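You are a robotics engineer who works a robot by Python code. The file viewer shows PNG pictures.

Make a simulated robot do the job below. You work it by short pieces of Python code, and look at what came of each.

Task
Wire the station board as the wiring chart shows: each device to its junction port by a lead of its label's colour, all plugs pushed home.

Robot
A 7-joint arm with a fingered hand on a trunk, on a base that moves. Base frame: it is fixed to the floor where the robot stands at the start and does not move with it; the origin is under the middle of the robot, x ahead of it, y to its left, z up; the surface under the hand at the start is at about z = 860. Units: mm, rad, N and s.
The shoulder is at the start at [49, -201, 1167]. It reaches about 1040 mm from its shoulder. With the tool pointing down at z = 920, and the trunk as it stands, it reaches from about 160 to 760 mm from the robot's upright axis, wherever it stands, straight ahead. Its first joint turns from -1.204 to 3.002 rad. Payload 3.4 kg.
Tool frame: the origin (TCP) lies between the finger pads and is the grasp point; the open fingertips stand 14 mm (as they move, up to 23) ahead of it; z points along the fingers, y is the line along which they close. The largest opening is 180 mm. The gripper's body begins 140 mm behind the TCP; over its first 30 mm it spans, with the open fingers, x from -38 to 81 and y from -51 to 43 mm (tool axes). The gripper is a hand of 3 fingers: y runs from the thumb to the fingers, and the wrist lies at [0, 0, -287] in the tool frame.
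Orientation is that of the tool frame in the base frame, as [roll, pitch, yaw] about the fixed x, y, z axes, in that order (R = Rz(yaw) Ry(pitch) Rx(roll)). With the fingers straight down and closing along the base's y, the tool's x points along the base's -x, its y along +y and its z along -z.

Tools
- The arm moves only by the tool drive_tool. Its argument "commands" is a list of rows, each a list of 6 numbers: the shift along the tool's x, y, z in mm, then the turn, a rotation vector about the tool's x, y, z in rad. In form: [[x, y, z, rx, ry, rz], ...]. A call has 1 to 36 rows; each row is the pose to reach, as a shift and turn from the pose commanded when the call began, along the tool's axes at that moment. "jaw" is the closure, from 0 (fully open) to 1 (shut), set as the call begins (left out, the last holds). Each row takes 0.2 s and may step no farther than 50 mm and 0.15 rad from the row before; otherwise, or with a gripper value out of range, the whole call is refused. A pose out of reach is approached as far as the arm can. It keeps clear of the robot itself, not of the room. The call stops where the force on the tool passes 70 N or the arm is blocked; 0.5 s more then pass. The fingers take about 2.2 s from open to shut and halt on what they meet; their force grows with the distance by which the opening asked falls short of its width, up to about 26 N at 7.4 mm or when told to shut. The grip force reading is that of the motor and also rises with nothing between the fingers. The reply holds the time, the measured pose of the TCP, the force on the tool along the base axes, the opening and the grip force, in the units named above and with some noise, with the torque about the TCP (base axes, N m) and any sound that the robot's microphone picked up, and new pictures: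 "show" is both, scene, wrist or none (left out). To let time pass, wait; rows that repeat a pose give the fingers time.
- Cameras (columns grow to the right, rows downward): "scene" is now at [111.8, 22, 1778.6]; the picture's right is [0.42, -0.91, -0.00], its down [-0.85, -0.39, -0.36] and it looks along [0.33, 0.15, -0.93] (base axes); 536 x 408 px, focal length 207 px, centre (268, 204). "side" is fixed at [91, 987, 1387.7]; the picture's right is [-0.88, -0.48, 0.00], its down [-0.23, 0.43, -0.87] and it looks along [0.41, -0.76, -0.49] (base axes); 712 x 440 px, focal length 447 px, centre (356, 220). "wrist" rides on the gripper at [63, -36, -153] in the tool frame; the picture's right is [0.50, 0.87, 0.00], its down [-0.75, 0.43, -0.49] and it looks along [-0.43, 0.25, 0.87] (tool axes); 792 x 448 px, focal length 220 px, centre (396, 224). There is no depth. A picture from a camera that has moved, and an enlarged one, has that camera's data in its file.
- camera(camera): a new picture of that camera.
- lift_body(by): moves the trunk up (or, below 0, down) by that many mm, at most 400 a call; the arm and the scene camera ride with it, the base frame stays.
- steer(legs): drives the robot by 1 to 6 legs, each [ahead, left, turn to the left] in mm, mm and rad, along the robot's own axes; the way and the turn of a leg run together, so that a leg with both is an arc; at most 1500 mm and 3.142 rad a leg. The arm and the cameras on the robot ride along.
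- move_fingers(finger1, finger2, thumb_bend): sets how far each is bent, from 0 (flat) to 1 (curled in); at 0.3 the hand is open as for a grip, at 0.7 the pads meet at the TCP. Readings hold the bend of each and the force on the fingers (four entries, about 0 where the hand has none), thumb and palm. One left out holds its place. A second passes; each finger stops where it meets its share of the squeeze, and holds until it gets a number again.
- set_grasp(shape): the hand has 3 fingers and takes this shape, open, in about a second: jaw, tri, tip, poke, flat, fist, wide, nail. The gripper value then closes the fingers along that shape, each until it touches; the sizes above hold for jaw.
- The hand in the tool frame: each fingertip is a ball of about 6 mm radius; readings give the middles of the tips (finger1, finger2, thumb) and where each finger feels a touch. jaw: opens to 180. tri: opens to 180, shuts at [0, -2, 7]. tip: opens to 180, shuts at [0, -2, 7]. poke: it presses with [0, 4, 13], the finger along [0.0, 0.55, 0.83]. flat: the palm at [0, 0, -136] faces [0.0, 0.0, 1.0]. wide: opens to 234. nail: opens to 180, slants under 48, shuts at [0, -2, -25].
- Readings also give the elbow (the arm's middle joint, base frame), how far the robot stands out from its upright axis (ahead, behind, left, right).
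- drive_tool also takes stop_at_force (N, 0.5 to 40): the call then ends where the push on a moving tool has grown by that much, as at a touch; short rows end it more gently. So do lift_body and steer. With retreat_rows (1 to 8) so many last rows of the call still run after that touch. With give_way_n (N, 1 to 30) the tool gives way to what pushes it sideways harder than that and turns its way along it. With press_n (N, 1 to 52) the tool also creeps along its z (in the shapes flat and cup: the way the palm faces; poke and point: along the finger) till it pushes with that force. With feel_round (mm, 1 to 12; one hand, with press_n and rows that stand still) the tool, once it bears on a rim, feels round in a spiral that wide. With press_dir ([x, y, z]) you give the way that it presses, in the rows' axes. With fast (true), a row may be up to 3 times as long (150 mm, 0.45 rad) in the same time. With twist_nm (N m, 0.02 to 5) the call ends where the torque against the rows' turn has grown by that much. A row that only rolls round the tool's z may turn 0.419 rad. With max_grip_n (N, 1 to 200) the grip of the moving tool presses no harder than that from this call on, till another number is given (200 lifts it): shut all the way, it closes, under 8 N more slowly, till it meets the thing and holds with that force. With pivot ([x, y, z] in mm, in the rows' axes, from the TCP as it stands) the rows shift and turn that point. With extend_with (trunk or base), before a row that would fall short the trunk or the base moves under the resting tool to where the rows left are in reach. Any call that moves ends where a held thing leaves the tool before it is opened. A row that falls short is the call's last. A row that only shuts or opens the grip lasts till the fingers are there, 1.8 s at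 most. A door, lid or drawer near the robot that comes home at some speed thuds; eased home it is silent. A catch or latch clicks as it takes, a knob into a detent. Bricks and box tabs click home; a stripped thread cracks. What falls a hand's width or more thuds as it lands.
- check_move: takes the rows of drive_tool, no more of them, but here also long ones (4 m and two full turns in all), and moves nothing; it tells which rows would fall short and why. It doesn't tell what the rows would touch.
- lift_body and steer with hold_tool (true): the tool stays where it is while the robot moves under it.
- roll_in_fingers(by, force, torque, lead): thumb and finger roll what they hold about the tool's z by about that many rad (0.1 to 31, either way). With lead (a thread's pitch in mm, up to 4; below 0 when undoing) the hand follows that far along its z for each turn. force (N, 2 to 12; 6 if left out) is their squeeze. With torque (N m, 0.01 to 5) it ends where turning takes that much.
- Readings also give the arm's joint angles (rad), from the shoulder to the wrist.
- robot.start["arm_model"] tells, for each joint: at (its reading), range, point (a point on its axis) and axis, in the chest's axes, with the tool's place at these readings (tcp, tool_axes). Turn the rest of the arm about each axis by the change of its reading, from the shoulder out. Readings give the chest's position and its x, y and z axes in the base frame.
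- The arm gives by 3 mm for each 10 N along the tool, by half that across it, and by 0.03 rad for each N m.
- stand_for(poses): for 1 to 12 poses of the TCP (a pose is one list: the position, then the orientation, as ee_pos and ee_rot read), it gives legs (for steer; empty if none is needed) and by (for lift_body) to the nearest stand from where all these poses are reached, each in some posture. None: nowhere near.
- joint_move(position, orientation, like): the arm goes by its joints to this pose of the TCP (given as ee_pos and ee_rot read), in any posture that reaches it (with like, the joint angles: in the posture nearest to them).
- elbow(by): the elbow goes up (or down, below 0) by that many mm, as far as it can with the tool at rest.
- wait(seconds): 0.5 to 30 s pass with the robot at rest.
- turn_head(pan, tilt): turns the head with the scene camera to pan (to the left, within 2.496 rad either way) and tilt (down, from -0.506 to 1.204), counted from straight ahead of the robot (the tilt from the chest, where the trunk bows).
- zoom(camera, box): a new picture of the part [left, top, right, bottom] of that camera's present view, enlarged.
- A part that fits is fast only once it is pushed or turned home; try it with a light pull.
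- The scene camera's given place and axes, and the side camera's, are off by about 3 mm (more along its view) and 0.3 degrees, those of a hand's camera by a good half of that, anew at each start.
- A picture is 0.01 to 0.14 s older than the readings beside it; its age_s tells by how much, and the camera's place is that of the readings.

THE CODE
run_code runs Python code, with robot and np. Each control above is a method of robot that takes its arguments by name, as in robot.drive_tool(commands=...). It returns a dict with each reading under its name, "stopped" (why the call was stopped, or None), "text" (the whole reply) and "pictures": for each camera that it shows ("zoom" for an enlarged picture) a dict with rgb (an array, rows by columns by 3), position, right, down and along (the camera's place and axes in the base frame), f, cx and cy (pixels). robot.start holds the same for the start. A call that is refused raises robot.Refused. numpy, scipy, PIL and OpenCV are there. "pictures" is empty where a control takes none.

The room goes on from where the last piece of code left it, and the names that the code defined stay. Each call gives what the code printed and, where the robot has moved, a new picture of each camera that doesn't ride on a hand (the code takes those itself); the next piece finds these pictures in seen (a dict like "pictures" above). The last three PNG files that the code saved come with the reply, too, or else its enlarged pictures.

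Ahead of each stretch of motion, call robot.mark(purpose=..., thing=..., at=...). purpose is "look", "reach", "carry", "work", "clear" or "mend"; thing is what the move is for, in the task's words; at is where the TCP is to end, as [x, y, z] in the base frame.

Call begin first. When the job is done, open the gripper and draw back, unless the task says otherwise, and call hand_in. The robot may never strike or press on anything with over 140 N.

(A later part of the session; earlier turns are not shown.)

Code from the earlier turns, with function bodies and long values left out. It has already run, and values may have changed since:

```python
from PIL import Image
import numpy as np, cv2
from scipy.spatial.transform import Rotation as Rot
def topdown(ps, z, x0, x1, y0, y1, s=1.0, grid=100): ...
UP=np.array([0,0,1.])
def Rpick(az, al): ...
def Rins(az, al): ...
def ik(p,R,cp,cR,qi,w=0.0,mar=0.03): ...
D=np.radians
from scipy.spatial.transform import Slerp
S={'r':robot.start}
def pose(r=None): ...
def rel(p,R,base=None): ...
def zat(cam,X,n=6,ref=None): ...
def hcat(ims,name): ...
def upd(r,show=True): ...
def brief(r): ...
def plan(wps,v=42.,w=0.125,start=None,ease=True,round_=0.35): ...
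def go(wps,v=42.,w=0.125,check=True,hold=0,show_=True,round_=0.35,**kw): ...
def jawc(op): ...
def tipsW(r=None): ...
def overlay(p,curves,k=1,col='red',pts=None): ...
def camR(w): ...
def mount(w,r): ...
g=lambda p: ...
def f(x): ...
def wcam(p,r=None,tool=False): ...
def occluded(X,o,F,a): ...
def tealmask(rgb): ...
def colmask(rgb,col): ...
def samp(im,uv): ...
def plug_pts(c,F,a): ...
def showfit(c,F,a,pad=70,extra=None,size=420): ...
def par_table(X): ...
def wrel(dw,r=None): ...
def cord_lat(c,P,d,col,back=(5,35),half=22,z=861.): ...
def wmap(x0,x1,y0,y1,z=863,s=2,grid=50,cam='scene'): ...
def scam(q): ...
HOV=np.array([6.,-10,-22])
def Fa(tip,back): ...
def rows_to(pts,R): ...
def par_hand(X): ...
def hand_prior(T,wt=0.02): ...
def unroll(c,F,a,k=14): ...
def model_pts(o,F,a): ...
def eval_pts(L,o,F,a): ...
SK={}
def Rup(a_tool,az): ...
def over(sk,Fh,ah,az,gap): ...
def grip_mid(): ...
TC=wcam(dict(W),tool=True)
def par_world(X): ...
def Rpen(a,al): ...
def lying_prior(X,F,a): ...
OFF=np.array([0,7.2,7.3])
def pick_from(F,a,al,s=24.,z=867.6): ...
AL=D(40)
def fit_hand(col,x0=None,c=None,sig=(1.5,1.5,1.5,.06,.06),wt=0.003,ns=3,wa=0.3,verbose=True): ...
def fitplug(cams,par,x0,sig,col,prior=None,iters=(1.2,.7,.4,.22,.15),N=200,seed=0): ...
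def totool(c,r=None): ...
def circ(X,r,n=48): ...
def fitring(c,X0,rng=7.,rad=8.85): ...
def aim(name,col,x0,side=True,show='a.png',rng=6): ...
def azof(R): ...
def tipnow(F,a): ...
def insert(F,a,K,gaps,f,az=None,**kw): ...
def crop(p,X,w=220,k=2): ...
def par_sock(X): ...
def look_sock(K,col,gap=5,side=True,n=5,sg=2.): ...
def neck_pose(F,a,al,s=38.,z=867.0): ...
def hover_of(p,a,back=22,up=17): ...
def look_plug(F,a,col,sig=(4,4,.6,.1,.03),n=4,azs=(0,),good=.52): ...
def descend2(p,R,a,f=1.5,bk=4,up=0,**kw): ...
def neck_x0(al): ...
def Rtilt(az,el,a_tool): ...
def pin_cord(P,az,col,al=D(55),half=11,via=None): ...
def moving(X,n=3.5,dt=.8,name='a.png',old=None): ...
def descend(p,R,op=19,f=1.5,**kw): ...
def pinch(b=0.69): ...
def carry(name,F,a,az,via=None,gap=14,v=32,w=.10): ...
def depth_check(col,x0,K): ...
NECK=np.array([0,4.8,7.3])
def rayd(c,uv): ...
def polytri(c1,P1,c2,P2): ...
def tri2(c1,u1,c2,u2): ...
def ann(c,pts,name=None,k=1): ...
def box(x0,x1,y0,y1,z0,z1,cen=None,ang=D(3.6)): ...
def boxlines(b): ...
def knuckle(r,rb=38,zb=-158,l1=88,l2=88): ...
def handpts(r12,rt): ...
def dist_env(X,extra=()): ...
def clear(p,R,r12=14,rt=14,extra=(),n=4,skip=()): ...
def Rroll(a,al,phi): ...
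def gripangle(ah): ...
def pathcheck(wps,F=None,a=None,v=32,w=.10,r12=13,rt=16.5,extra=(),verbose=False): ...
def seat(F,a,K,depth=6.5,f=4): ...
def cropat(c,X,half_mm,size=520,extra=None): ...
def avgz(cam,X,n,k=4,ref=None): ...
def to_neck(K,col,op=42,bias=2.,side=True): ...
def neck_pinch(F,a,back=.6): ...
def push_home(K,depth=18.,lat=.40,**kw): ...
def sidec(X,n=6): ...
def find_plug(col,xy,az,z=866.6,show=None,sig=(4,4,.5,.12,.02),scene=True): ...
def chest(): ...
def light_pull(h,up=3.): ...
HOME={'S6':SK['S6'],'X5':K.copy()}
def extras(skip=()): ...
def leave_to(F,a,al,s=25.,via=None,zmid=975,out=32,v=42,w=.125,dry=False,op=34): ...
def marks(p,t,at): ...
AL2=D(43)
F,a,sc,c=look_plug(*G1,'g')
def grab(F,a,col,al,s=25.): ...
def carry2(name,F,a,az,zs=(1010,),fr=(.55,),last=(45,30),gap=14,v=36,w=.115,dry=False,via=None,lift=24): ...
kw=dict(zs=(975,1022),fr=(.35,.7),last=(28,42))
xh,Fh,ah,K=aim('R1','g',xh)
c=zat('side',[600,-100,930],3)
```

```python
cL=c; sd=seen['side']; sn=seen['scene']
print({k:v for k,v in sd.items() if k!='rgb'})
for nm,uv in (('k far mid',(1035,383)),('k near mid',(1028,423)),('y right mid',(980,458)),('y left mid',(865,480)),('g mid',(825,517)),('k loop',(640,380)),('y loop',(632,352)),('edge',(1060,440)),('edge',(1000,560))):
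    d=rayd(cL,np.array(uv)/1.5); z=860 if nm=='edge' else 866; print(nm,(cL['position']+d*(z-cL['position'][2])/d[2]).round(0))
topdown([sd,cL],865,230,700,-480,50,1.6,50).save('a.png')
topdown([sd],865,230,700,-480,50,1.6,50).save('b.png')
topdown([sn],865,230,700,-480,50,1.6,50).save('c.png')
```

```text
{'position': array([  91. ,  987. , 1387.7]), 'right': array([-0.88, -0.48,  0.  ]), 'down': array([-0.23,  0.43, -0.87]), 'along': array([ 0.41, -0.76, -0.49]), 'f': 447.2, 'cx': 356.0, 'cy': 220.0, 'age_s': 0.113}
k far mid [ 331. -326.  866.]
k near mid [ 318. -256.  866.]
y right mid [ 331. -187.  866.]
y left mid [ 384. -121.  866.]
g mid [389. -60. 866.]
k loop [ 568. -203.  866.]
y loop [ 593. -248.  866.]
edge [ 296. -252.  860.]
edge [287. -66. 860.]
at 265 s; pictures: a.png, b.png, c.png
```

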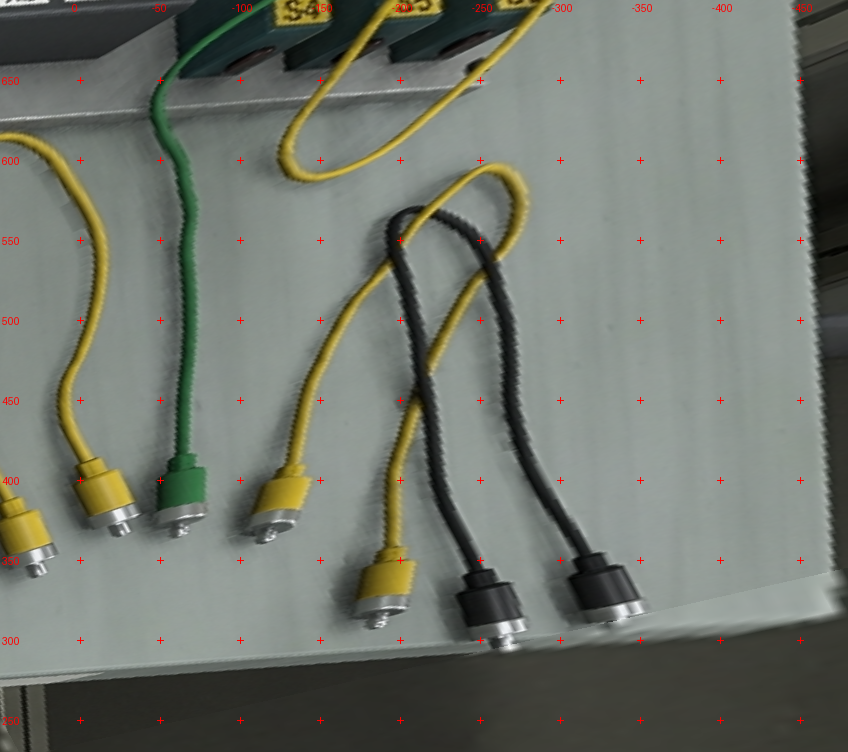

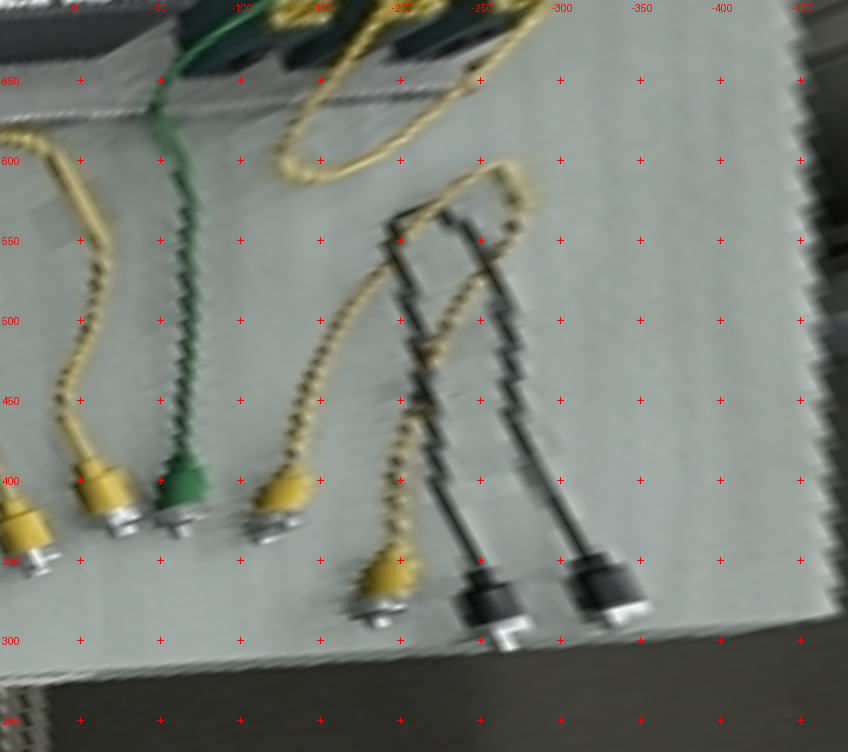

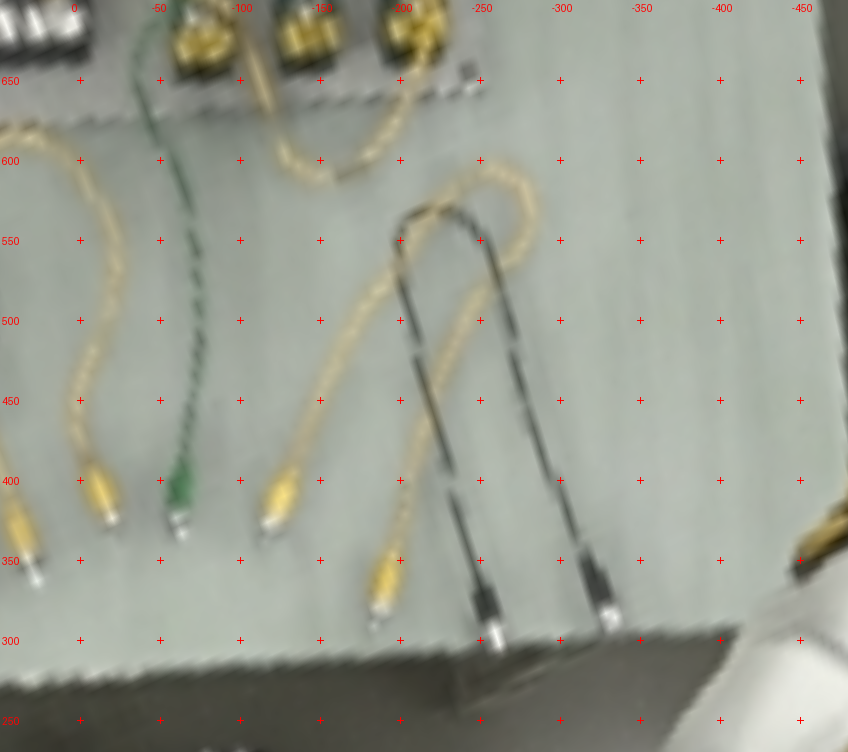

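```python
def seat(F,a,K,depth=10.,f=6.5):
    pp,RR=pose(); p0,R=over(K,F,a,azof(RR),0); h=-R[:,1].copy(); h[2]=0; h/=np.linalg.norm(h)
    pl=plan([(p0+UP*5,R)],v=5,w=.05,ease=False)+[(p0+UP*g+h*.35*max(0,-g-4),R) for g in (2.6,.5,-1.6,-3.7,-5.8,-7.9,-depth)]
    r=upd(robot.drive_tool(commands=[[float(x) for x in rel(*q)] for q in pl],stop_at_force=f)); print('tip-socket (rigid)',tipnow(F,a)-K)
    return r
def darkpos(c):
    out=[]
    for (u,v) in ((690,255),(685,282)):
        w=c['rgb'][v-9:v+9,u-25:u+27].astype(float).mean(2); m=cv2.erode((w<70).astype(np.uint8),np.ones((6,6),np.uint8)); out.append(float(np.nonzero(m)[1].min()) if m.any() else 99)
    return np.array(out)
Rv=Rins(D(255),0); cp,cR=chest(); q=np.array(S['r']['joint angles'])
print([ik(P,Rv,cp,cR,q,w=.5)[1].round(1) for P in ([495,-240,874],[628,-262,874])])
d0=darkpos(cL)
pb=zat('side',[600,-100,930],3,ref=sd)
chg=int((np.abs(pb['rgb'].astype(int)-cL['rgb']).max(2)>45)[220:340,410:].sum()); d1=darkpos(pb); print('changed',chg,d0,d1)
MOV=chg>120
r=seat(Fh,ah,K); KR1=K.copy()
if MOV:
    marks('mend','loose black and yellow leads creeping to the table edge',[628,-262,874])
    pp,RR=pose(); h=-RR[:,1].copy(); h[2]=0; h/=np.linalg.norm(h)
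    Rs=Slerp([0,1],Rot.from_matrix([RR,Rv]))([.05,.2,.38,.56,.74]).as_matrix()
    pl=[(pp+UP*3,RR),(pp+UP*9+h*2,RR),(pp+UP*24+h*20,Rs[0]),(pp+UP*40+h*52+[-18,0,0],Rs[1]),(pp+UP*45+h*70+[-58,0,0],Rs[2]),(pp+UP*42+h*76+[-104,0,0],Rs[3]),(pp+UP*30+h*76+[-149,0,0],Rs[4])]
    r=upd(robot.drive_tool(commands=[[float(x) for x in rel(*q_)] for q_ in pl],jaw=jawc(40)))
    pp,RR=pose(); A=np.array([497,-240,873.6]); B=np.array([628,-262,873.6])
    pl=plan([(A+[10,0,40],Rv),(A+[0,0,8],Rv)],v=44,w=.13,ease=False)+[(A+[0,0,1.5],Rv),(A,Rv)]+[(A+(B-A)*k,Rv) for k in(.1,.28,.46,.64,.8,.93,1)]
    r=upd(robot.drive_tool(commands=[[float(x) for x in rel(*q_)] for q_ in pl],jaw=jawc(4)))
pc=zat('side',[600,-160,900],3,ref=sd)
Image.fromarray(pb['rgb']).save('b.png'); Image.fromarray(pc['rgb']).resize((1068,660),Image.LANCZOS).save('c.png')
```

```text
[np.float64(0.0), np.float64(0.0)]
changed 1747 [0. 0.] [6. 0.]
t 268.9 stop: None | p [772.0, -171.5, 941.0] F [-0.1, 0.0, 5.7] M [0.08, 0.02, 0.01] open 12.0 grip 6.6 
   ff [6.0, 6.0, 0.1, 0.1, 0.2, 0.0] tips [[10.8, 8.6, 9.5], [-11.0, 9.3, 8.8], [0.5, -16.0, 7.8]] q [1.26, 0.517, -1.285, 0.749, 2.075, -1.384, -1.513]
   >> ['touch: [[6.3, 9.4, 9.4], [-7.2, 10.0, 10.3], -]', "joints allow a turn about the tool's z of: [4.712, -1.396]"]
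tip-socket (rigid) [ 0.47  0.01 -6.51]
t 270.8 stop: None | p [623.5, -248.6, 970.4] F [-0.4, 0.3, -0.1] M [0.05, -0.01, 0.0] open 38.3 grip 0.1 
   ff [0.0, 0.0, 0.1, 0.1, 0.1, 0.0] tips [[22.6, 13.1, 8.5], [-23.1, 14.5, 7.7], [0.4, -26.2, 7.6]] q [1.471, 1.012, -1.655, 1.89, 1.583, -1.264, -0.52]
   >> ["joints allow a turn about the tool's z of: [3.491, -2.443]"]
t 274.0 stop: None | p [626.0, -260.7, 876.5] F [-4.8, 0.0, 10.1] M [0.07, 0.12, 0.01] open 3.8 grip 0.0 
   ff [0.0, 0.0, 0.1, 0.0, 0.0, 0.0] tips [[6.2, 3.5, 7.0], [-6.2, 4.1, 7.4], [0.5, -8.6, 7.0]] q [1.389, 0.876, -1.794, 1.796, 1.365, -1.248, -0.346]
   >> ["joints allow a turn about the tool's z of: [3.316, -2.618]"]
at 274 s; pictures: scene, side, b.png, c.png
```

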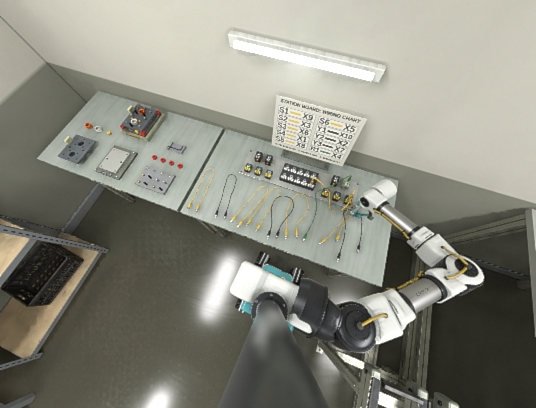

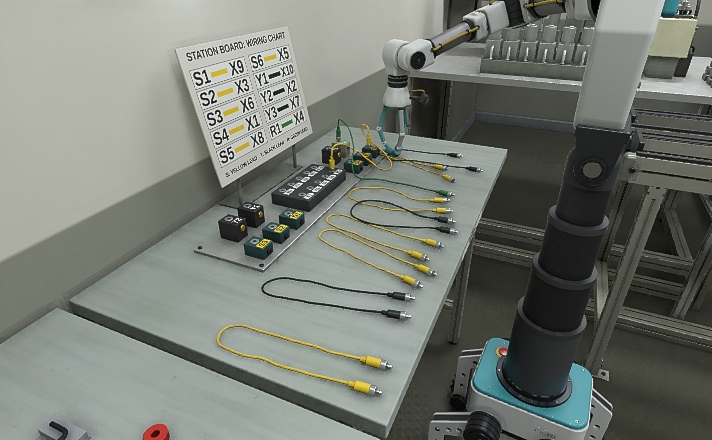

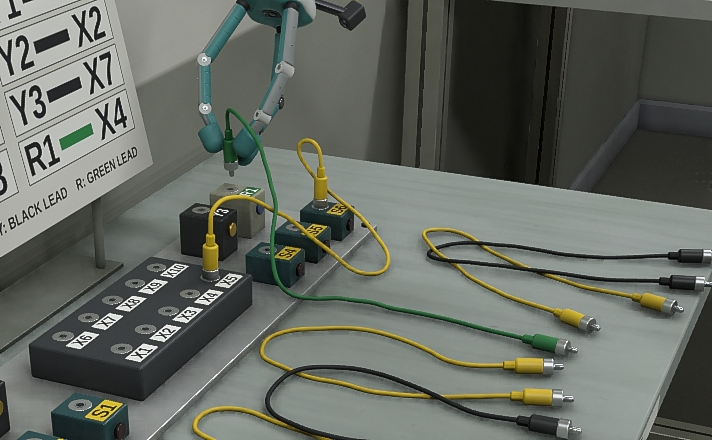

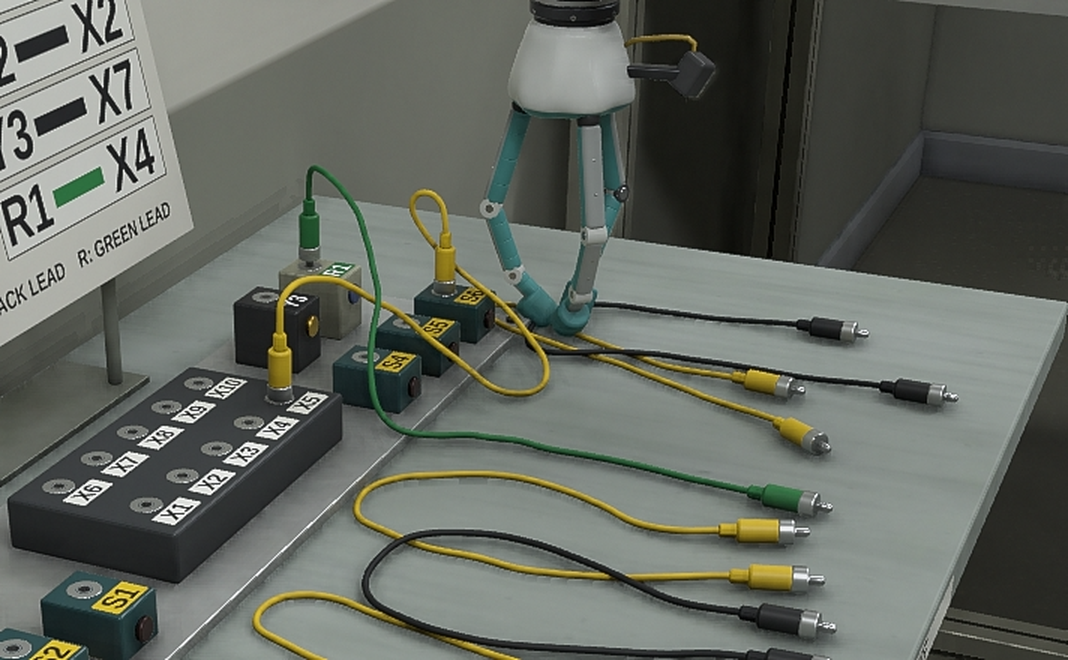

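```python
r0=robot.camera(camera='side'); print([k for k in r0 if k!='pictures'],r0.get('time'))
pd_=zat('side',[600,-160,900],3,ref=sd); print('changed',int((np.abs(pd_['rgb'].astype(int)-pc['rgb']).max(2)>45).sum()))
cs=sidec(KR1+UP*20); c2=scam(zat('scene',KR1+UP*20,6)); c2['shift']=5
pr=lambda X,F,a: .02*(((F-(F[:,2:]-KR1[2])*a)[:,:2]-KR1[:2])**2).sum(1)+.3*(X[:,3:5]**2).sum(1)+.0005*(X[:,5:]**2).sum(1)
x,F,a,sc=fitplug([cs,c2],par_sock,[*(KR1+UP*6.5),0,0,3,2],[.7,.7,1.5,.06,.06,3,3],'g',prior=pr,N=260,iters=(2.,1.2,.7,.4,.3))
print(F-KR1,a,sc,x[5:]); hcat([showfit(cs,F,a,size=400),showfit(c2,F+x[5]*c2['right']+x[6]*c2['down'],a,size=400)],'a.png')
wmap(270,850,-450,120,z=864,s=1.7,grid=50,cam='scene').save('m1.png')
```

```text
['stopped', 'text', 'taken'] None
changed 2055
[0.74 0.13 7.34] [ 0.01 -0.02  1.  ] 1.3465186673104441 [5.9  0.89]
at 278 s; pictures: a.png, m1.png
```

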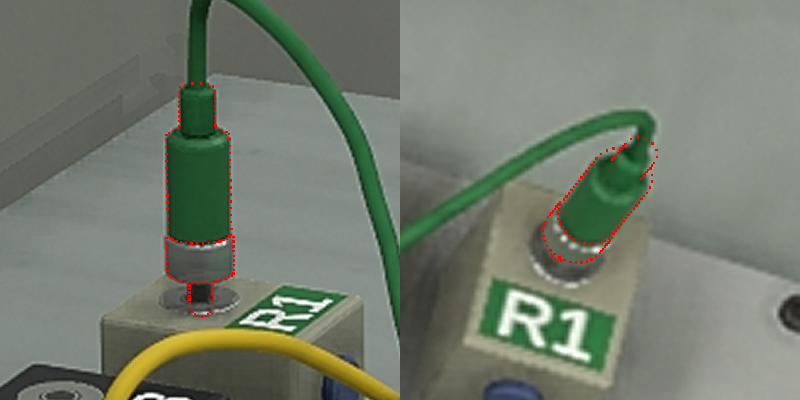

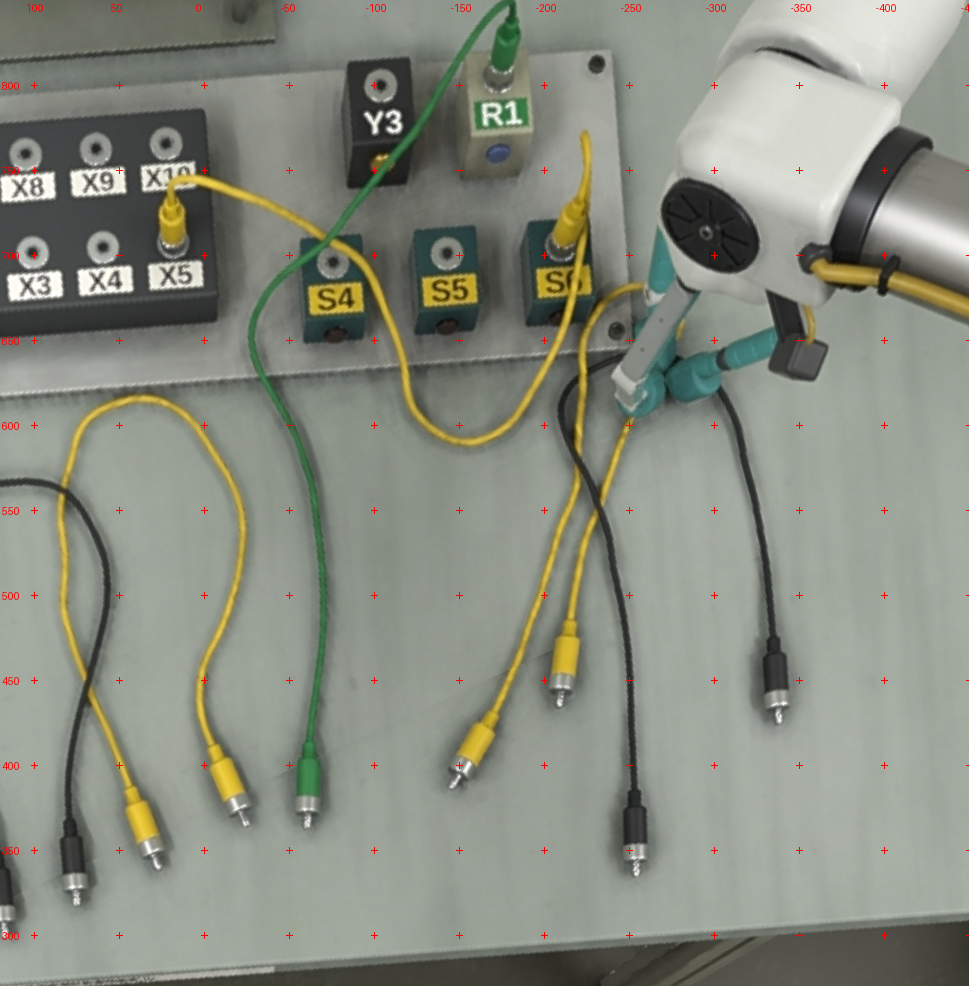

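```python
K=KR1; Rn=Rins(D(272),D(42)); pn=F+37.7*a-Rn@NECK; pp,RR=pose()
Rm=Slerp([0,1],Rot.from_matrix([RR,Rn]))([.03,.45,.9]).as_matrix()
wps=[(pp+[0,0,22],Rm[0]),(np.array([690,-258,955.]),Rm[1]),(pn+[-6,-42,10],Rm[2]),(pn+[0,-14,1],Rn),(pn,Rn)]
marks('reach','neck of the green plug in R1',pn)
r=go(wps,v=30,w=.125,check=False,jaw=jawc(42),max_grip_n=10)
F,a,ims=look_sock(K,'g',gap=7)
ok=4<(F-K)[2]<9.5 and np.hypot(*a[:2])<.25
if ok:
    r=neck_pinch(F,a)
    if min(r['finger forces'][:2])>1 and abs(r['fingertips'][0][0]-r['fingertips'][1][0])>14:
        marks('work','push green plug home in R1',pose()[0]-UP*12)
        r,h=push_home(K,depth=16.5,max_grip_n=14)
pp,RR=pose(); cs=zat('side',K+UP*10,6,ref=sd); cw=wcam(zat('wrist',RR.T@(K+UP*8-pp),6,ref=TC))
hcat(ims+[cropat(cw,K+UP*14,26,400),cropat(cs,K+UP*14,26,400)],'a.png')
pc=zat('side',[600,-160,900],3,ref=sd); Image.fromarray(pc['rgb']).resize((1068,660),Image.LANCZOS).save('c.png')
```

```text
t 280.1 stop: None | p [774.5, -169.2, 955.3] F [0.1, -0.6, -0.4] M [-0.01, 0.02, 0.01] open 42.6 grip 0.1 
   ff [0.0, 0.0, 0.1, 0.0, 0.1, 0.0] tips [[24.4, 14.6, 6.7], [-23.2, 13.6, 6.3], [0.0, -27.3, 8.1]] q [1.307, 0.574, -1.379, 0.895, 2.089, -1.307, -1.436]
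   >> ["joints allow a turn about the tool's z of: [4.712, -1.571]"]
in socket: face-K [0.5  0.37 7.54] axis [-0.02  0.01  1.  ] sc 1.24 [-0.12 -0.79]
t 282.5 stop: None | p [772.3, -165.4, 957.6] F [-0.5, 0.6, 0.7] M [0.01, 0.0, 0.04] open 42.6 grip 0.1 
   ff [0.0, 0.0, 0.0, 0.1, 0.0, 0.0] tips [[24.4, 14.6, 6.7], [-23.2, 13.6, 6.3], [0.0, -27.3, 8.1]] q [1.309, 0.588, -1.382, 0.934, 2.086, -1.295, -1.412]
   >> ["joints allow a turn about the tool's z of: [4.712, -1.571]"]
t 283.9 stop: None | p [771.7, -164.2, 957.5] F [-0.7, -0.7, 2.6] M [-0.03, 0.01, 0.02] open 17.1 grip 2.3 
   ff [2.6, 2.3, 0.1, 0.0, 0.0, 0.1] tips [[8.2, 3.9, 7.3], [-8.1, 3.6, 7.1], [0.0, -27.3, 8.1]] q [1.311, 0.588, -1.381, 0.934, 2.086, -1.295, -1.412]
   >> ['mean force: [-0.35, -0.02, 0.14]', 'touch: [[3.4, 3.6, 6.7], [-5.1, 4.1, 6.4], -]']
mid-neck [-0.09  0.91 -2.17]
t 286.2 stop: None | p [774.0, -173.1, 949.4] F [0.1, -0.8, 14.2] M [0.18, -0.01, 0.03] open 23.8 grip 9.7 
   ff [10.7, 9.0, 0.0, 0.1, 0.1, 0.1] tips [[5.7, 10.2, 6.3], [-9.2, 11.1, 8.2], [0.0, -27.3, 8.1]] q [1.292, 0.565, -1.358, 0.86, 2.086, -1.316, -1.468]
   >> ['touch: [[3.1, 10.3, 7.3], [-5.3, 9.7, 8.7], -]', "joints allow a turn about the tool's z of: [4.712, -1.571]"]
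height 43.1 tips-K [ 3.71 -2.05 39.66] thumb [  3.06 -29.58  13.47]
at 287 s; pictures: scene, side, a.png, c.png
```

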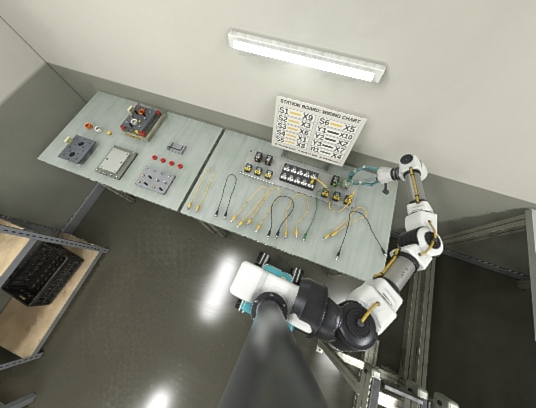

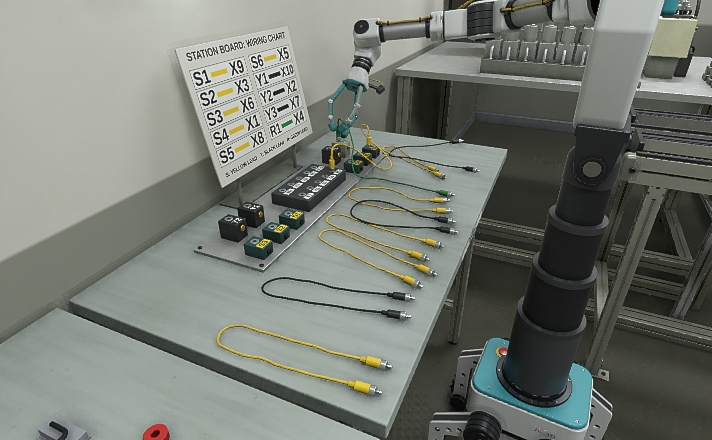

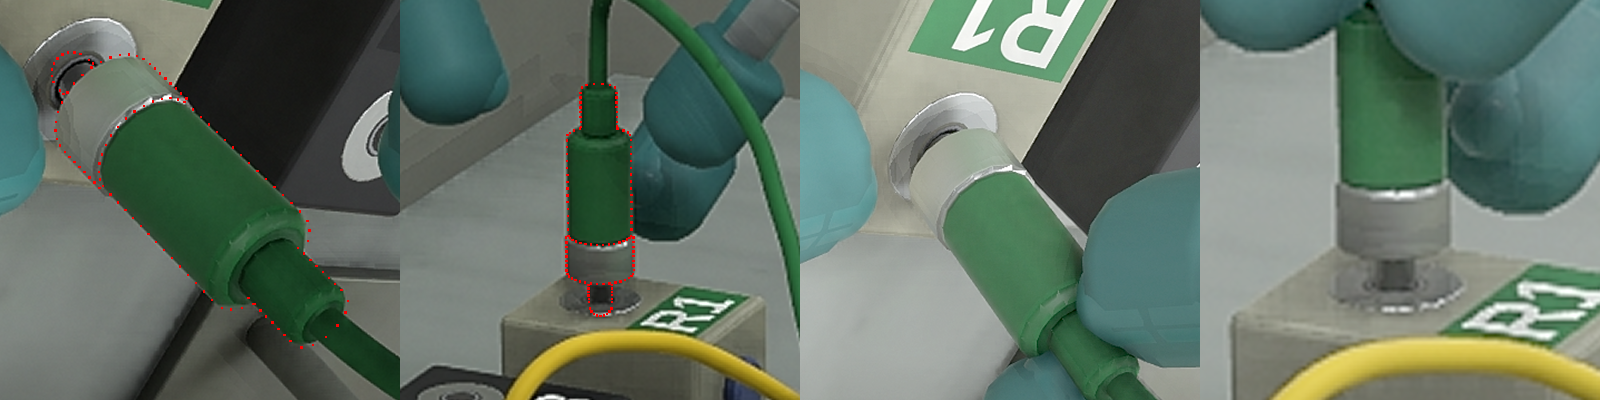

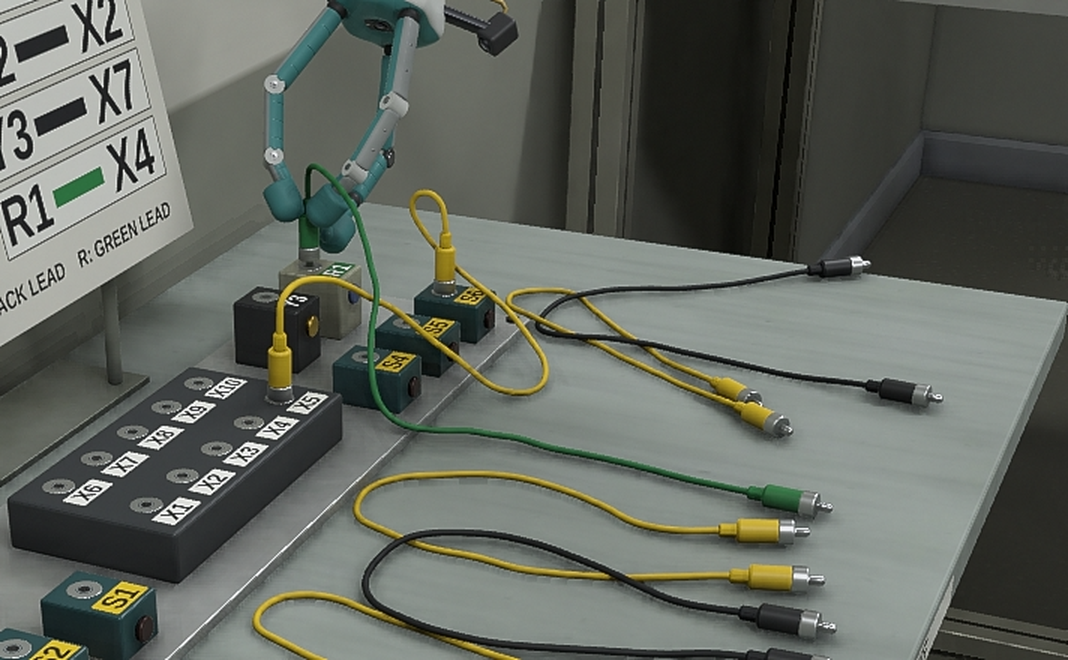

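```python
def gp(c,uv,z=862): d=rayd(c,np.array(uv,float)); return (c['position']+d*(z-c['position'][2])/d[2])
for nm,uv,z in (('k right mid',(838,267),866),('k neck',(810,270),866),('s',(760,279),862),('s',(700,287),862),('s',(640,289),862),('s',(590,293),862),('apex',(538,323),863),('s',(650,341),864),('left neck',(868,385),866),('left mid',(900,392),866),('y1',(765,417),866),('y2',(738,390),866),('edge',(700,245),860),('edge',(1060,301),860)):
    print(nm,gp(pc,np.array(uv)/1.5,z).round(0))
Image.fromarray(pc['rgb']).crop((320,160,640,310)).resize((1600,750),Image.LANCZOS).save('a.png')
topdown([seen['scene']],864,280,720,-520,-80,1.8,50).save('b.png')
```

```text
k right mid [ 486. -464.  866.]
k neck [ 503. -447.  866.]
s [ 533. -421.  862.]
s [ 567. -383.  862.]
s [ 604. -357.  862.]
s [ 634. -332.  862.]
apex [ 641. -255.  863.]
s [ 557. -259.  864.]
left neck [ 399. -250.  866.]
left mid [ 377. -249.  866.]
y1 [ 441. -167.  866.]
y2 [ 472. -201.  866.]
edge [ 602. -478.  860.]
edge [ 324. -487.  860.]
at 287 s; pictures: a.png, b.png
```

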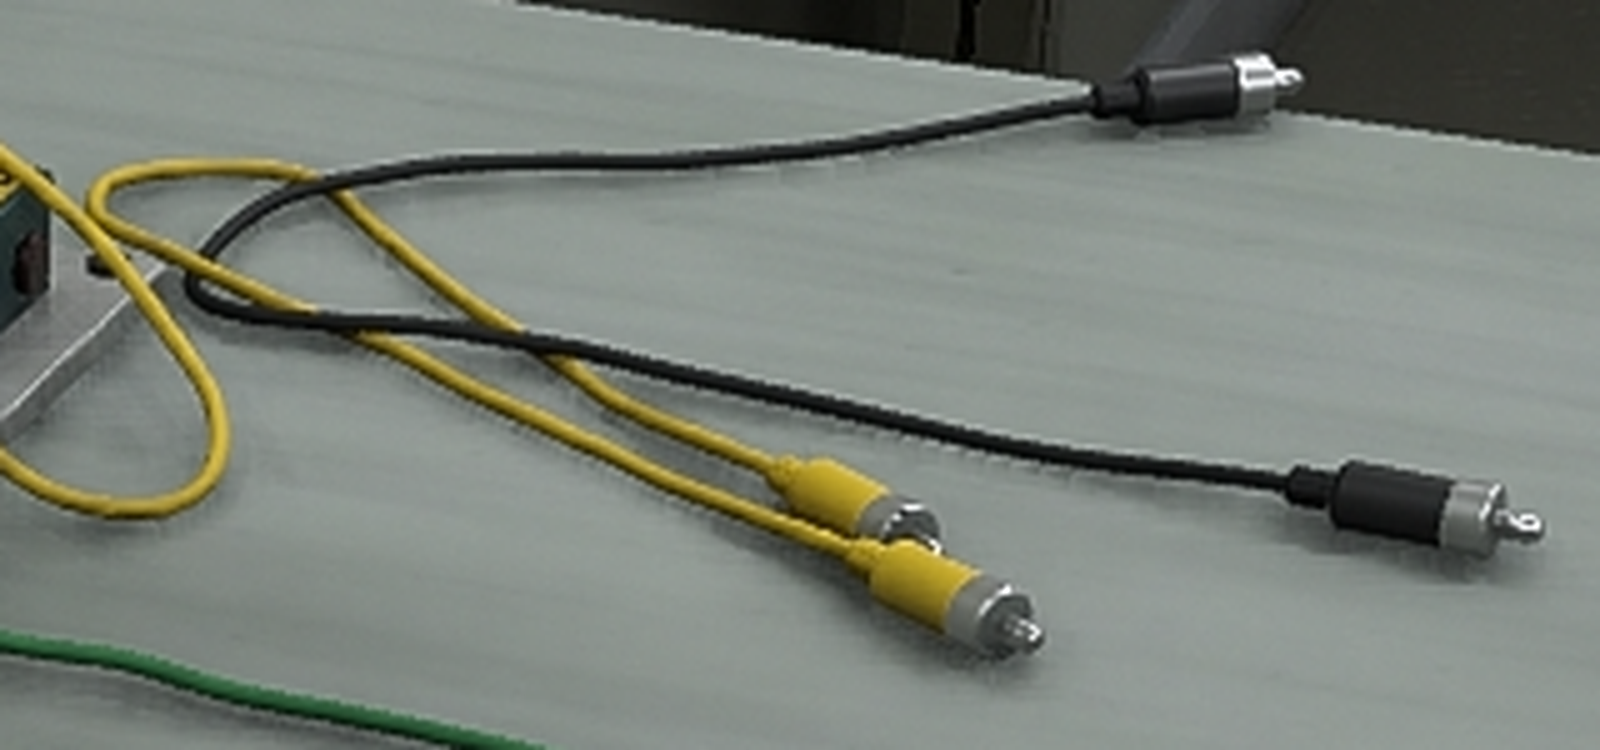

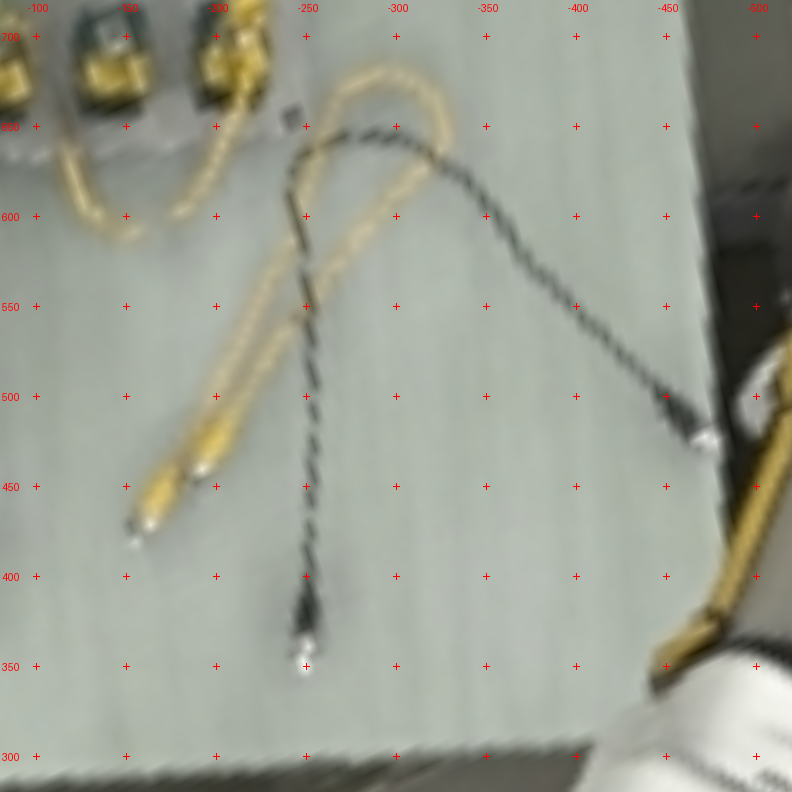

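```python
def chg(p1,p2,b): return int((np.abs(p1['rgb'].astype(int)-p2['rgb']).max(2)>45)[b[1]:b[3],b[0]:b[2]].sum())
bR=(500,150,620,215)
p1=zat('side',[600,-160,900],3,ref=sd); n1=chg(p1,pc,bR)
r=upd(robot.drive_tool(commands=[wrel(v) for v in ([-2,1,-.5],[-3.7,1.6,-1.5],[-4,1,-3],[-4,.4,-4.5])],stop_at_force=12)); T=tipsW(); print((T[0]+T[1])/2-K); SN='snap' in r['text']
p2=zat('side',[600,-160,900],3,ref=sd); n2=chg(p2,p1,bR); print('changed',n1,n2,'all',chg(p2,p1,(300,150,712,330)))
if n1>150 and n2>60:
    marks('mend','black lead creeping over the table edge',[585,-370,878])
    pp,RR=pose(); Rp=Rpick(D(221),D(55)); Rm=Slerp([0,1],Rot.from_matrix([RR,Rp]))([.02,.12]).as_matrix()
    r=upd(robot.drive_tool(commands=[[float(x) for x in rel(*q_)] for q_ in [(pp+[0,2,9],RR),(pp+[0,-2,17],RR),(pp+[0,-25,24],Rm[0]),(pp+[-8,-62,24],Rm[1])]],jaw=jawc(36),max_grip_n=10))
    cpin=pin_cord([587,-370],D(221),'k',half=30)
p3=zat('side',[600,-160,900],3,ref=sd)
hcat([Image.fromarray(p_['rgb']).crop((300,120,712,330)) for p_ in (p1,p2,p3)],'a.png'); Image.fromarray(p3['rgb']).resize((1068,660),Image.LANCZOS).save('c.png')
```

```text
t 290.8 stop: None | p [770.1, -171.7, 943.9] F [-0.2, 0.5, 12.7] M [0.19, -0.05, 0.01] open 24.4 grip 8.9 
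   ff [8.8, 9.0, 0.1, 0.0, 0.0, 0.1] tips [[6.1, 10.6, 5.5], [-8.6, 12.9, 7.0], [0.0, -27.3, 8.1]] q [1.281, 0.576, -1.358, 0.883, 2.082, -1.302, -1.461]
   >> ['touch: [[2.9, 9.8, 6.1], [-6.2, 10.9, 8.2], -]', "joints allow a turn about the tool's z of: [4.712, -1.571]", 'heard: snap']
[-0.75 -0.52 35.61]
changed 26 4 all 1041
at 291 s; pictures: scene, side, a.png, c.png
```

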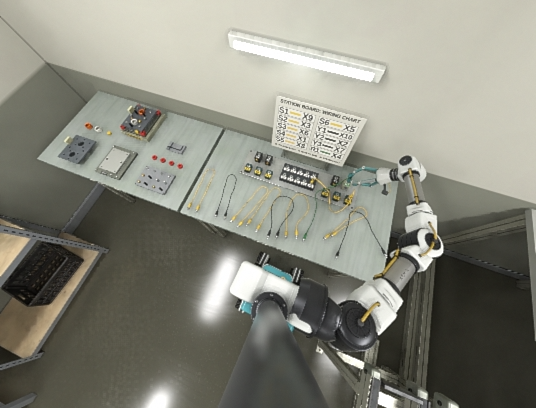

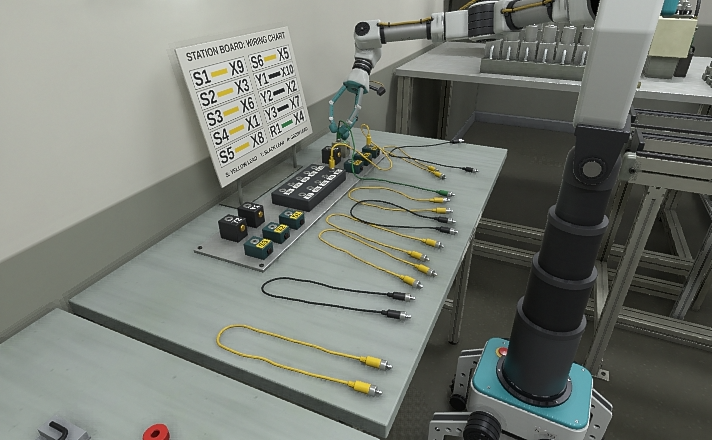

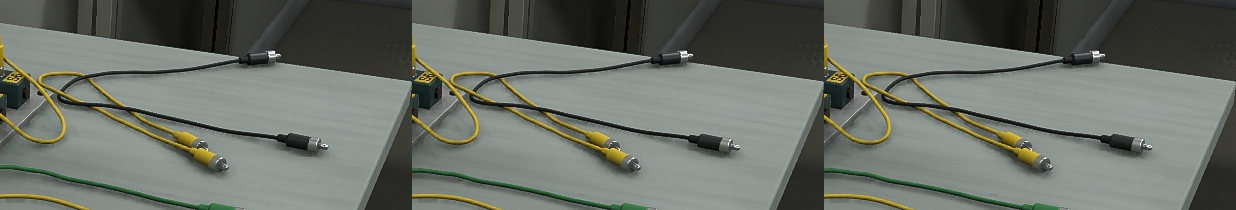

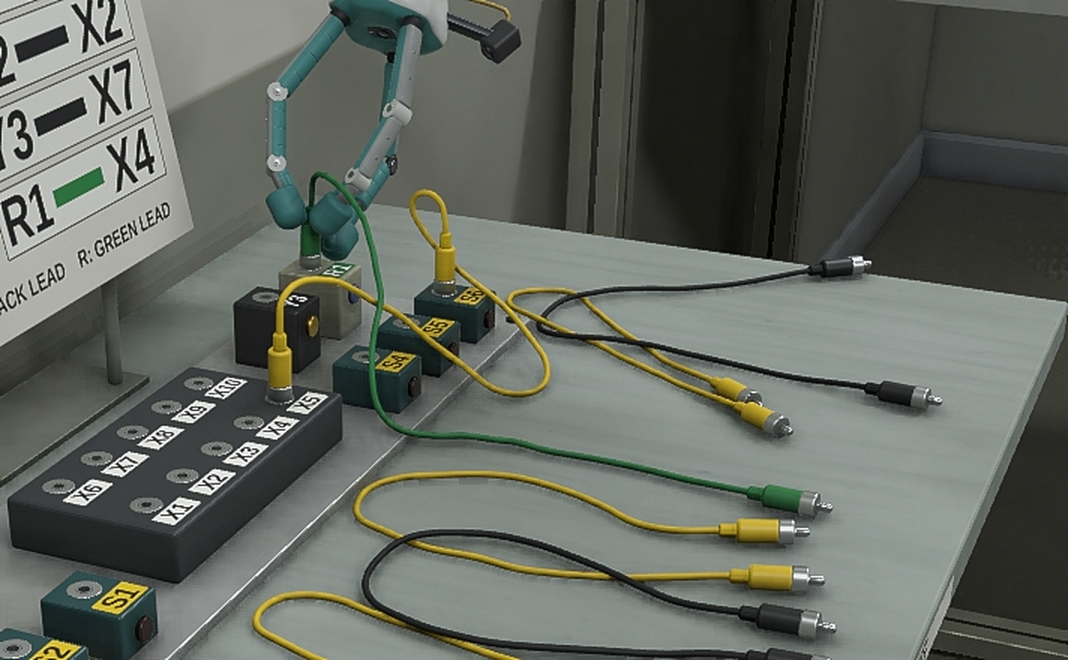

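```python
HOME['R1']=K.copy()
def go(wps,v=42.,w=0.125,check=False,hold=0,show_=True,round_=0.35,**kw):
    pp,RR=pose(); Fz=S['r']['force'][2]; off=UP*.62*Fz*(Fz>2)
    pl=plan(wps,v,w,round_=round_); rows=[[float(x) for x in rel(p+off,R)] for p,R in pl]; rows+= [rows[-1]]*hold
    assert len(rows)<=36,len(rows)
    if check:
        t=robot.check_move(commands=rows)['text']
        if not t.startswith('every row'): print(t); raise RuntimeError('reach')
    return upd(robot.drive_tool(commands=rows,**kw),show_)
ims=[]
B1=find_plug('k',(486,-464),225,show=ims); hcat(ims,'a.png')
cp,cR=chest(); q=np.array(S['r']['joint angles'])
p,R=pick_from(*B1,AL,s=25); qp,e=ik(p,R,cp,cR,q,w=.5); print('pick',qp.round(2),round(e,1),clear(p,R,16,16,extra=extras(),n=3,skip=('table',)))
for az in (100,110,120,135):
    R=Rins(D(az),D(42)); p=SK['Y3']+UP*32-R@OFF; qq,e=ik(p,R,cp,cR,qp,w=.5); print('Y3',az,qq.round(2),round(e,1),clear(p+UP*14,R,27,27,n=4,extra=extras()))
```

```text
k mid [ 483.7 -463.3  865.9] az 223.7 el -1.8 sc 1.42 [0.  0.8]
pick [ 1.29  0.78 -1.91  1.49  1.42 -1.9   0.04] 0.0 [(110.6, 'plugS6', 'wrist'), (121.7, 'plate', 'palm'), (128.0, 'S6', 'palm')]
Y3 100 [ 1.3  -0.15 -1.78  0.73  0.98 -1.78  2.34] 0.0 [(13.3, 'chart', 'cam'), (18.8, 'Y3', 'thtip'), (41.9, 'post', 'f1'), (49.0, 'plugR1', 'f2tip')]
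Y3 110 [ 1.24 -0.   -1.66  1.02  0.78 -1.82  2.29] 0.0 [(18.6, 'Y3', 'thtip'), (27.9, 'chart', 'f1'), (43.1, 'plugX5', 'th'), (43.2, 'post', 'f1')]
Y3 120 [ 1.19  0.1  -1.6   1.22  0.64 -1.83  2.19] 0.0 [(18.3, 'Y3', 'thtip'), (35.8, 'plugX5', 'th'), (36.2, 'chart', 'f1tip'), (41.5, 'plugR1', 'f2tip')]
Y3 135 [ 1.12  0.24 -1.56  1.46  0.49 -1.77  2.01] 0.0 [(18.1, 'Y3', 'thtip'), (36.1, 'plugR1', 'f2tip'), (38.5, 'chart', 'f1tip'), (40.3, 'plugX5', 'th')]
at 294 s; pictures: a.png
```

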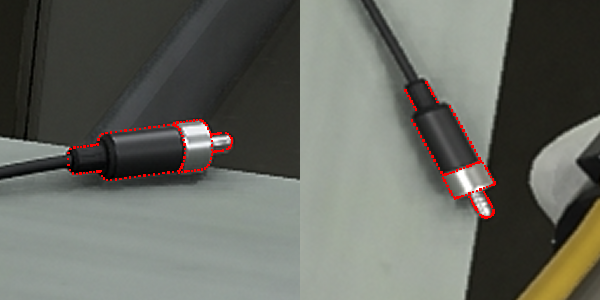

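```python
def leave_to(F,a,al,s=25.,via=None,zmid=975,out=32,v=42,w=.125,dry=False,op=34,up=26):
    pp,RR=pose(); hh=-RR[:,1].copy(); hh[2]=0; hh/=np.linalg.norm(hh)
    p,R=pick_from(F,a,al,s=s,z=867.3); hv=p+R@HOV
    def Rb(t,ty):
        a0=azof(RR); da=(azof(R)-a0+np.pi)%(2*np.pi)-np.pi; Rz=lambda x: Rot.from_euler('z',x).as_matrix()
        return Rz(da*ty)@Slerp([0,1],Rot.from_matrix([RR,Rz(-da)@R]))([t]).as_matrix()[0]
    p1=pp+hh*out+UP*up; mid=(p1+hv)/2; mid[2]=zmid; d=-R[:,2]
    via=via or [(*mid,.55,.55)]
    wps=[(pp+UP*7+hh*0,RR),(p1,Rb(.03,0))]+[(np.array(x[:3],float),Rb(*x[3:])) for x in via]+[(hv+d*30+UP*8,Rb(.97,.97)),(hv,R)]
    if dry: return pathcheck(wps,v=v,w=w,r12=23,rt=23,extra=extras())
    return go(wps,v=v,w=w,jaw=jawc(op),max_grip_n=10,round_=.25)
marks('reach','black lead, first plug',pick_from(*B1,AL)[0])
r=leave_to(*B1,AL)
F,a,sc,c=look_plug(*B1,'k'); showfit(c,F,a,size=400,pad=300).save('b.png')
if sc>.45 and np.linalg.norm((F-B1[0])[:2])<7:
    xh,Fh,ah,ga=grab(F,a,'k',AL)
```

```text
t 297.9 stop: None | p [491.8, -445.0, 904.1] F [0.7, 0.4, -0.3] M [0.01, 0.01, -0.02] open 34.1 grip 0.2 
   ff [0.1, 0.1, 0.0, 0.0, 0.0, 0.0] tips [[20.3, 11.3, 6.9], [-20.1, 12.1, 7.7], [0.6, -23.5, 6.5]] q [1.456, 0.763, -2.068, 1.576, 1.541, -1.874, 0.093]
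   >> ["joints allow a turn about the tool's z of: [2.793, -2.967]"]
plug mid [ 480.47 -454.37  866.27] az/el [222.38   0.41] sc 0.58 1
at 298 s; pictures: scene, side, b.png
```

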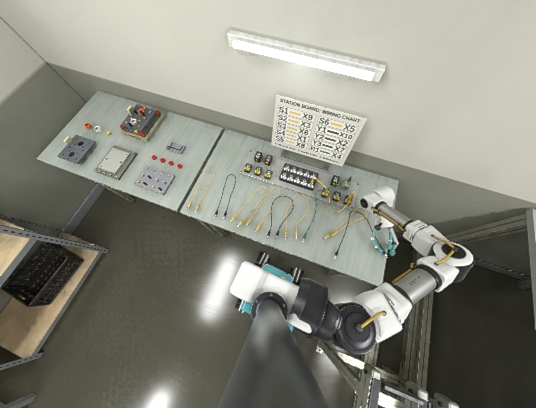

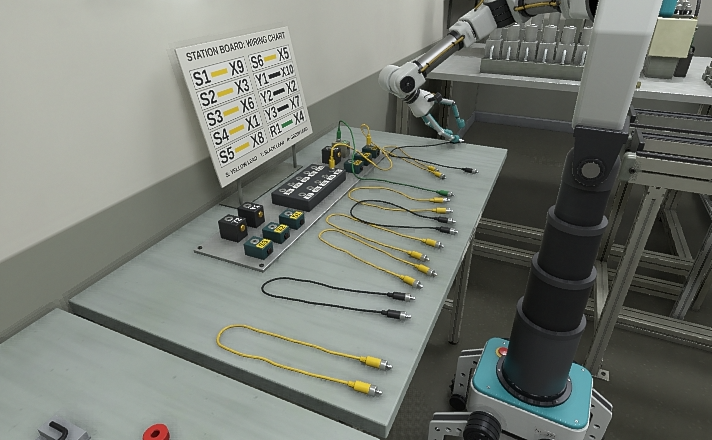

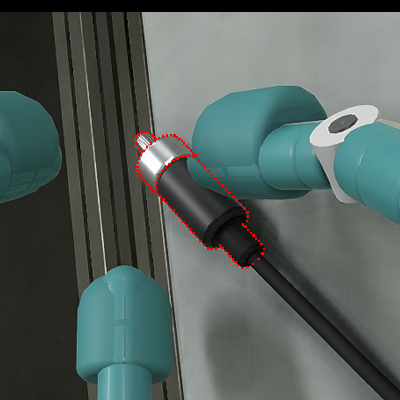

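```python
xh,Fh,ah,ga=grab(F,a,'k',AL)
kw=dict(via=[(545,-335,945,.3,.3),(615,-200,1010,.62,.62),(690,-122,1020,.85,.85)],last=(25,42))
if ga and abs(ga[0])<11:
    marks('carry','black lead plug to device Y3',over(SK['Y3'],Fh,ah,D(116),0)[0])
    pl=carry2('Y3',Fh,ah,D(116),dry=1,**kw)
```

```text
t 303.3 stop: stopped in row 10: the force on the tool changed by as much as was asked; the commanded pose now lies on the row's line, as far along as the tool got | p [487.6, -449.4, 876.9] F [-1.4, 0.3, 0.6] M [-0.01, -0.02, -0.04] open 18.8 grip 0.1 
   ff [0.3, 0.4, 0.0, 0.1, 0.0, 0.0] tips [[14.2, 7.9, 7.3], [-13.4, 8.1, 6.7], [0.1, -15.6, 7.7]] q [1.407, 0.756, -2.063, 1.534, 1.527, -1.831, 0.094]
   >> ['touch: [[11.5, 11.0, 14.2], [-11.7, 11.3, 14.0], -]', "joints allow a turn about the tool's z of: [2.967, -2.967]", "stopped in row 10: the force on the tool changed by as much as was asked; the commanded pose now lies on the row's line, as far along as the tool got"]
tips [[477.7, -439.3, 866.1], [496.7, -459.2, 866.4]]
t 305.0 stop: None | p [487.9, -449.7, 876.9] F [-1.2, 0.0, 1.5] M [-0.02, -0.03, 0.02] open 8.6 grip 5.7 
   ff [5.1, 5.9, 0.0, 0.1, 0.0, 0.0] tips [[10.6, 5.0, 8.5], [-11.3, 7.0, 10.4], [0.1, -15.6, 7.7]] q [1.407, 0.756, -2.063, 1.532, 1.527, -1.831, 0.093]
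   >> ['mean force: [-0.03, 0.01, 0.63]', 'touch: [[6.4, 4.8, 8.4], [-7.3, 6.5, 11.0], -]']
[[ 478.34 -444.08  867.59]
 [ 492.98 -460.38  864.86]] [0.67, 0.67, 0.66]
hand fit [-0.97  5.65 10.68] yaw/al [ 0.66 38.64] s_pinch 25.2 high 0.5 sc 0.461 tip [ -0.58 -15.26  36.85] others [([0.4, 38.0], 0.46)]
grip angle (-1.6, 22.1)
24 rows; [(31.3, 'Y3', 'thtip', 23), (38.8, 'chart', 'f1', 23), (50.1, 'plugR1', 'f2tip', 22), (73.8, 'plugS6', 'f1tip', 15)] every row is in reach
at 305 s; pictures: scene, side, a.png
```

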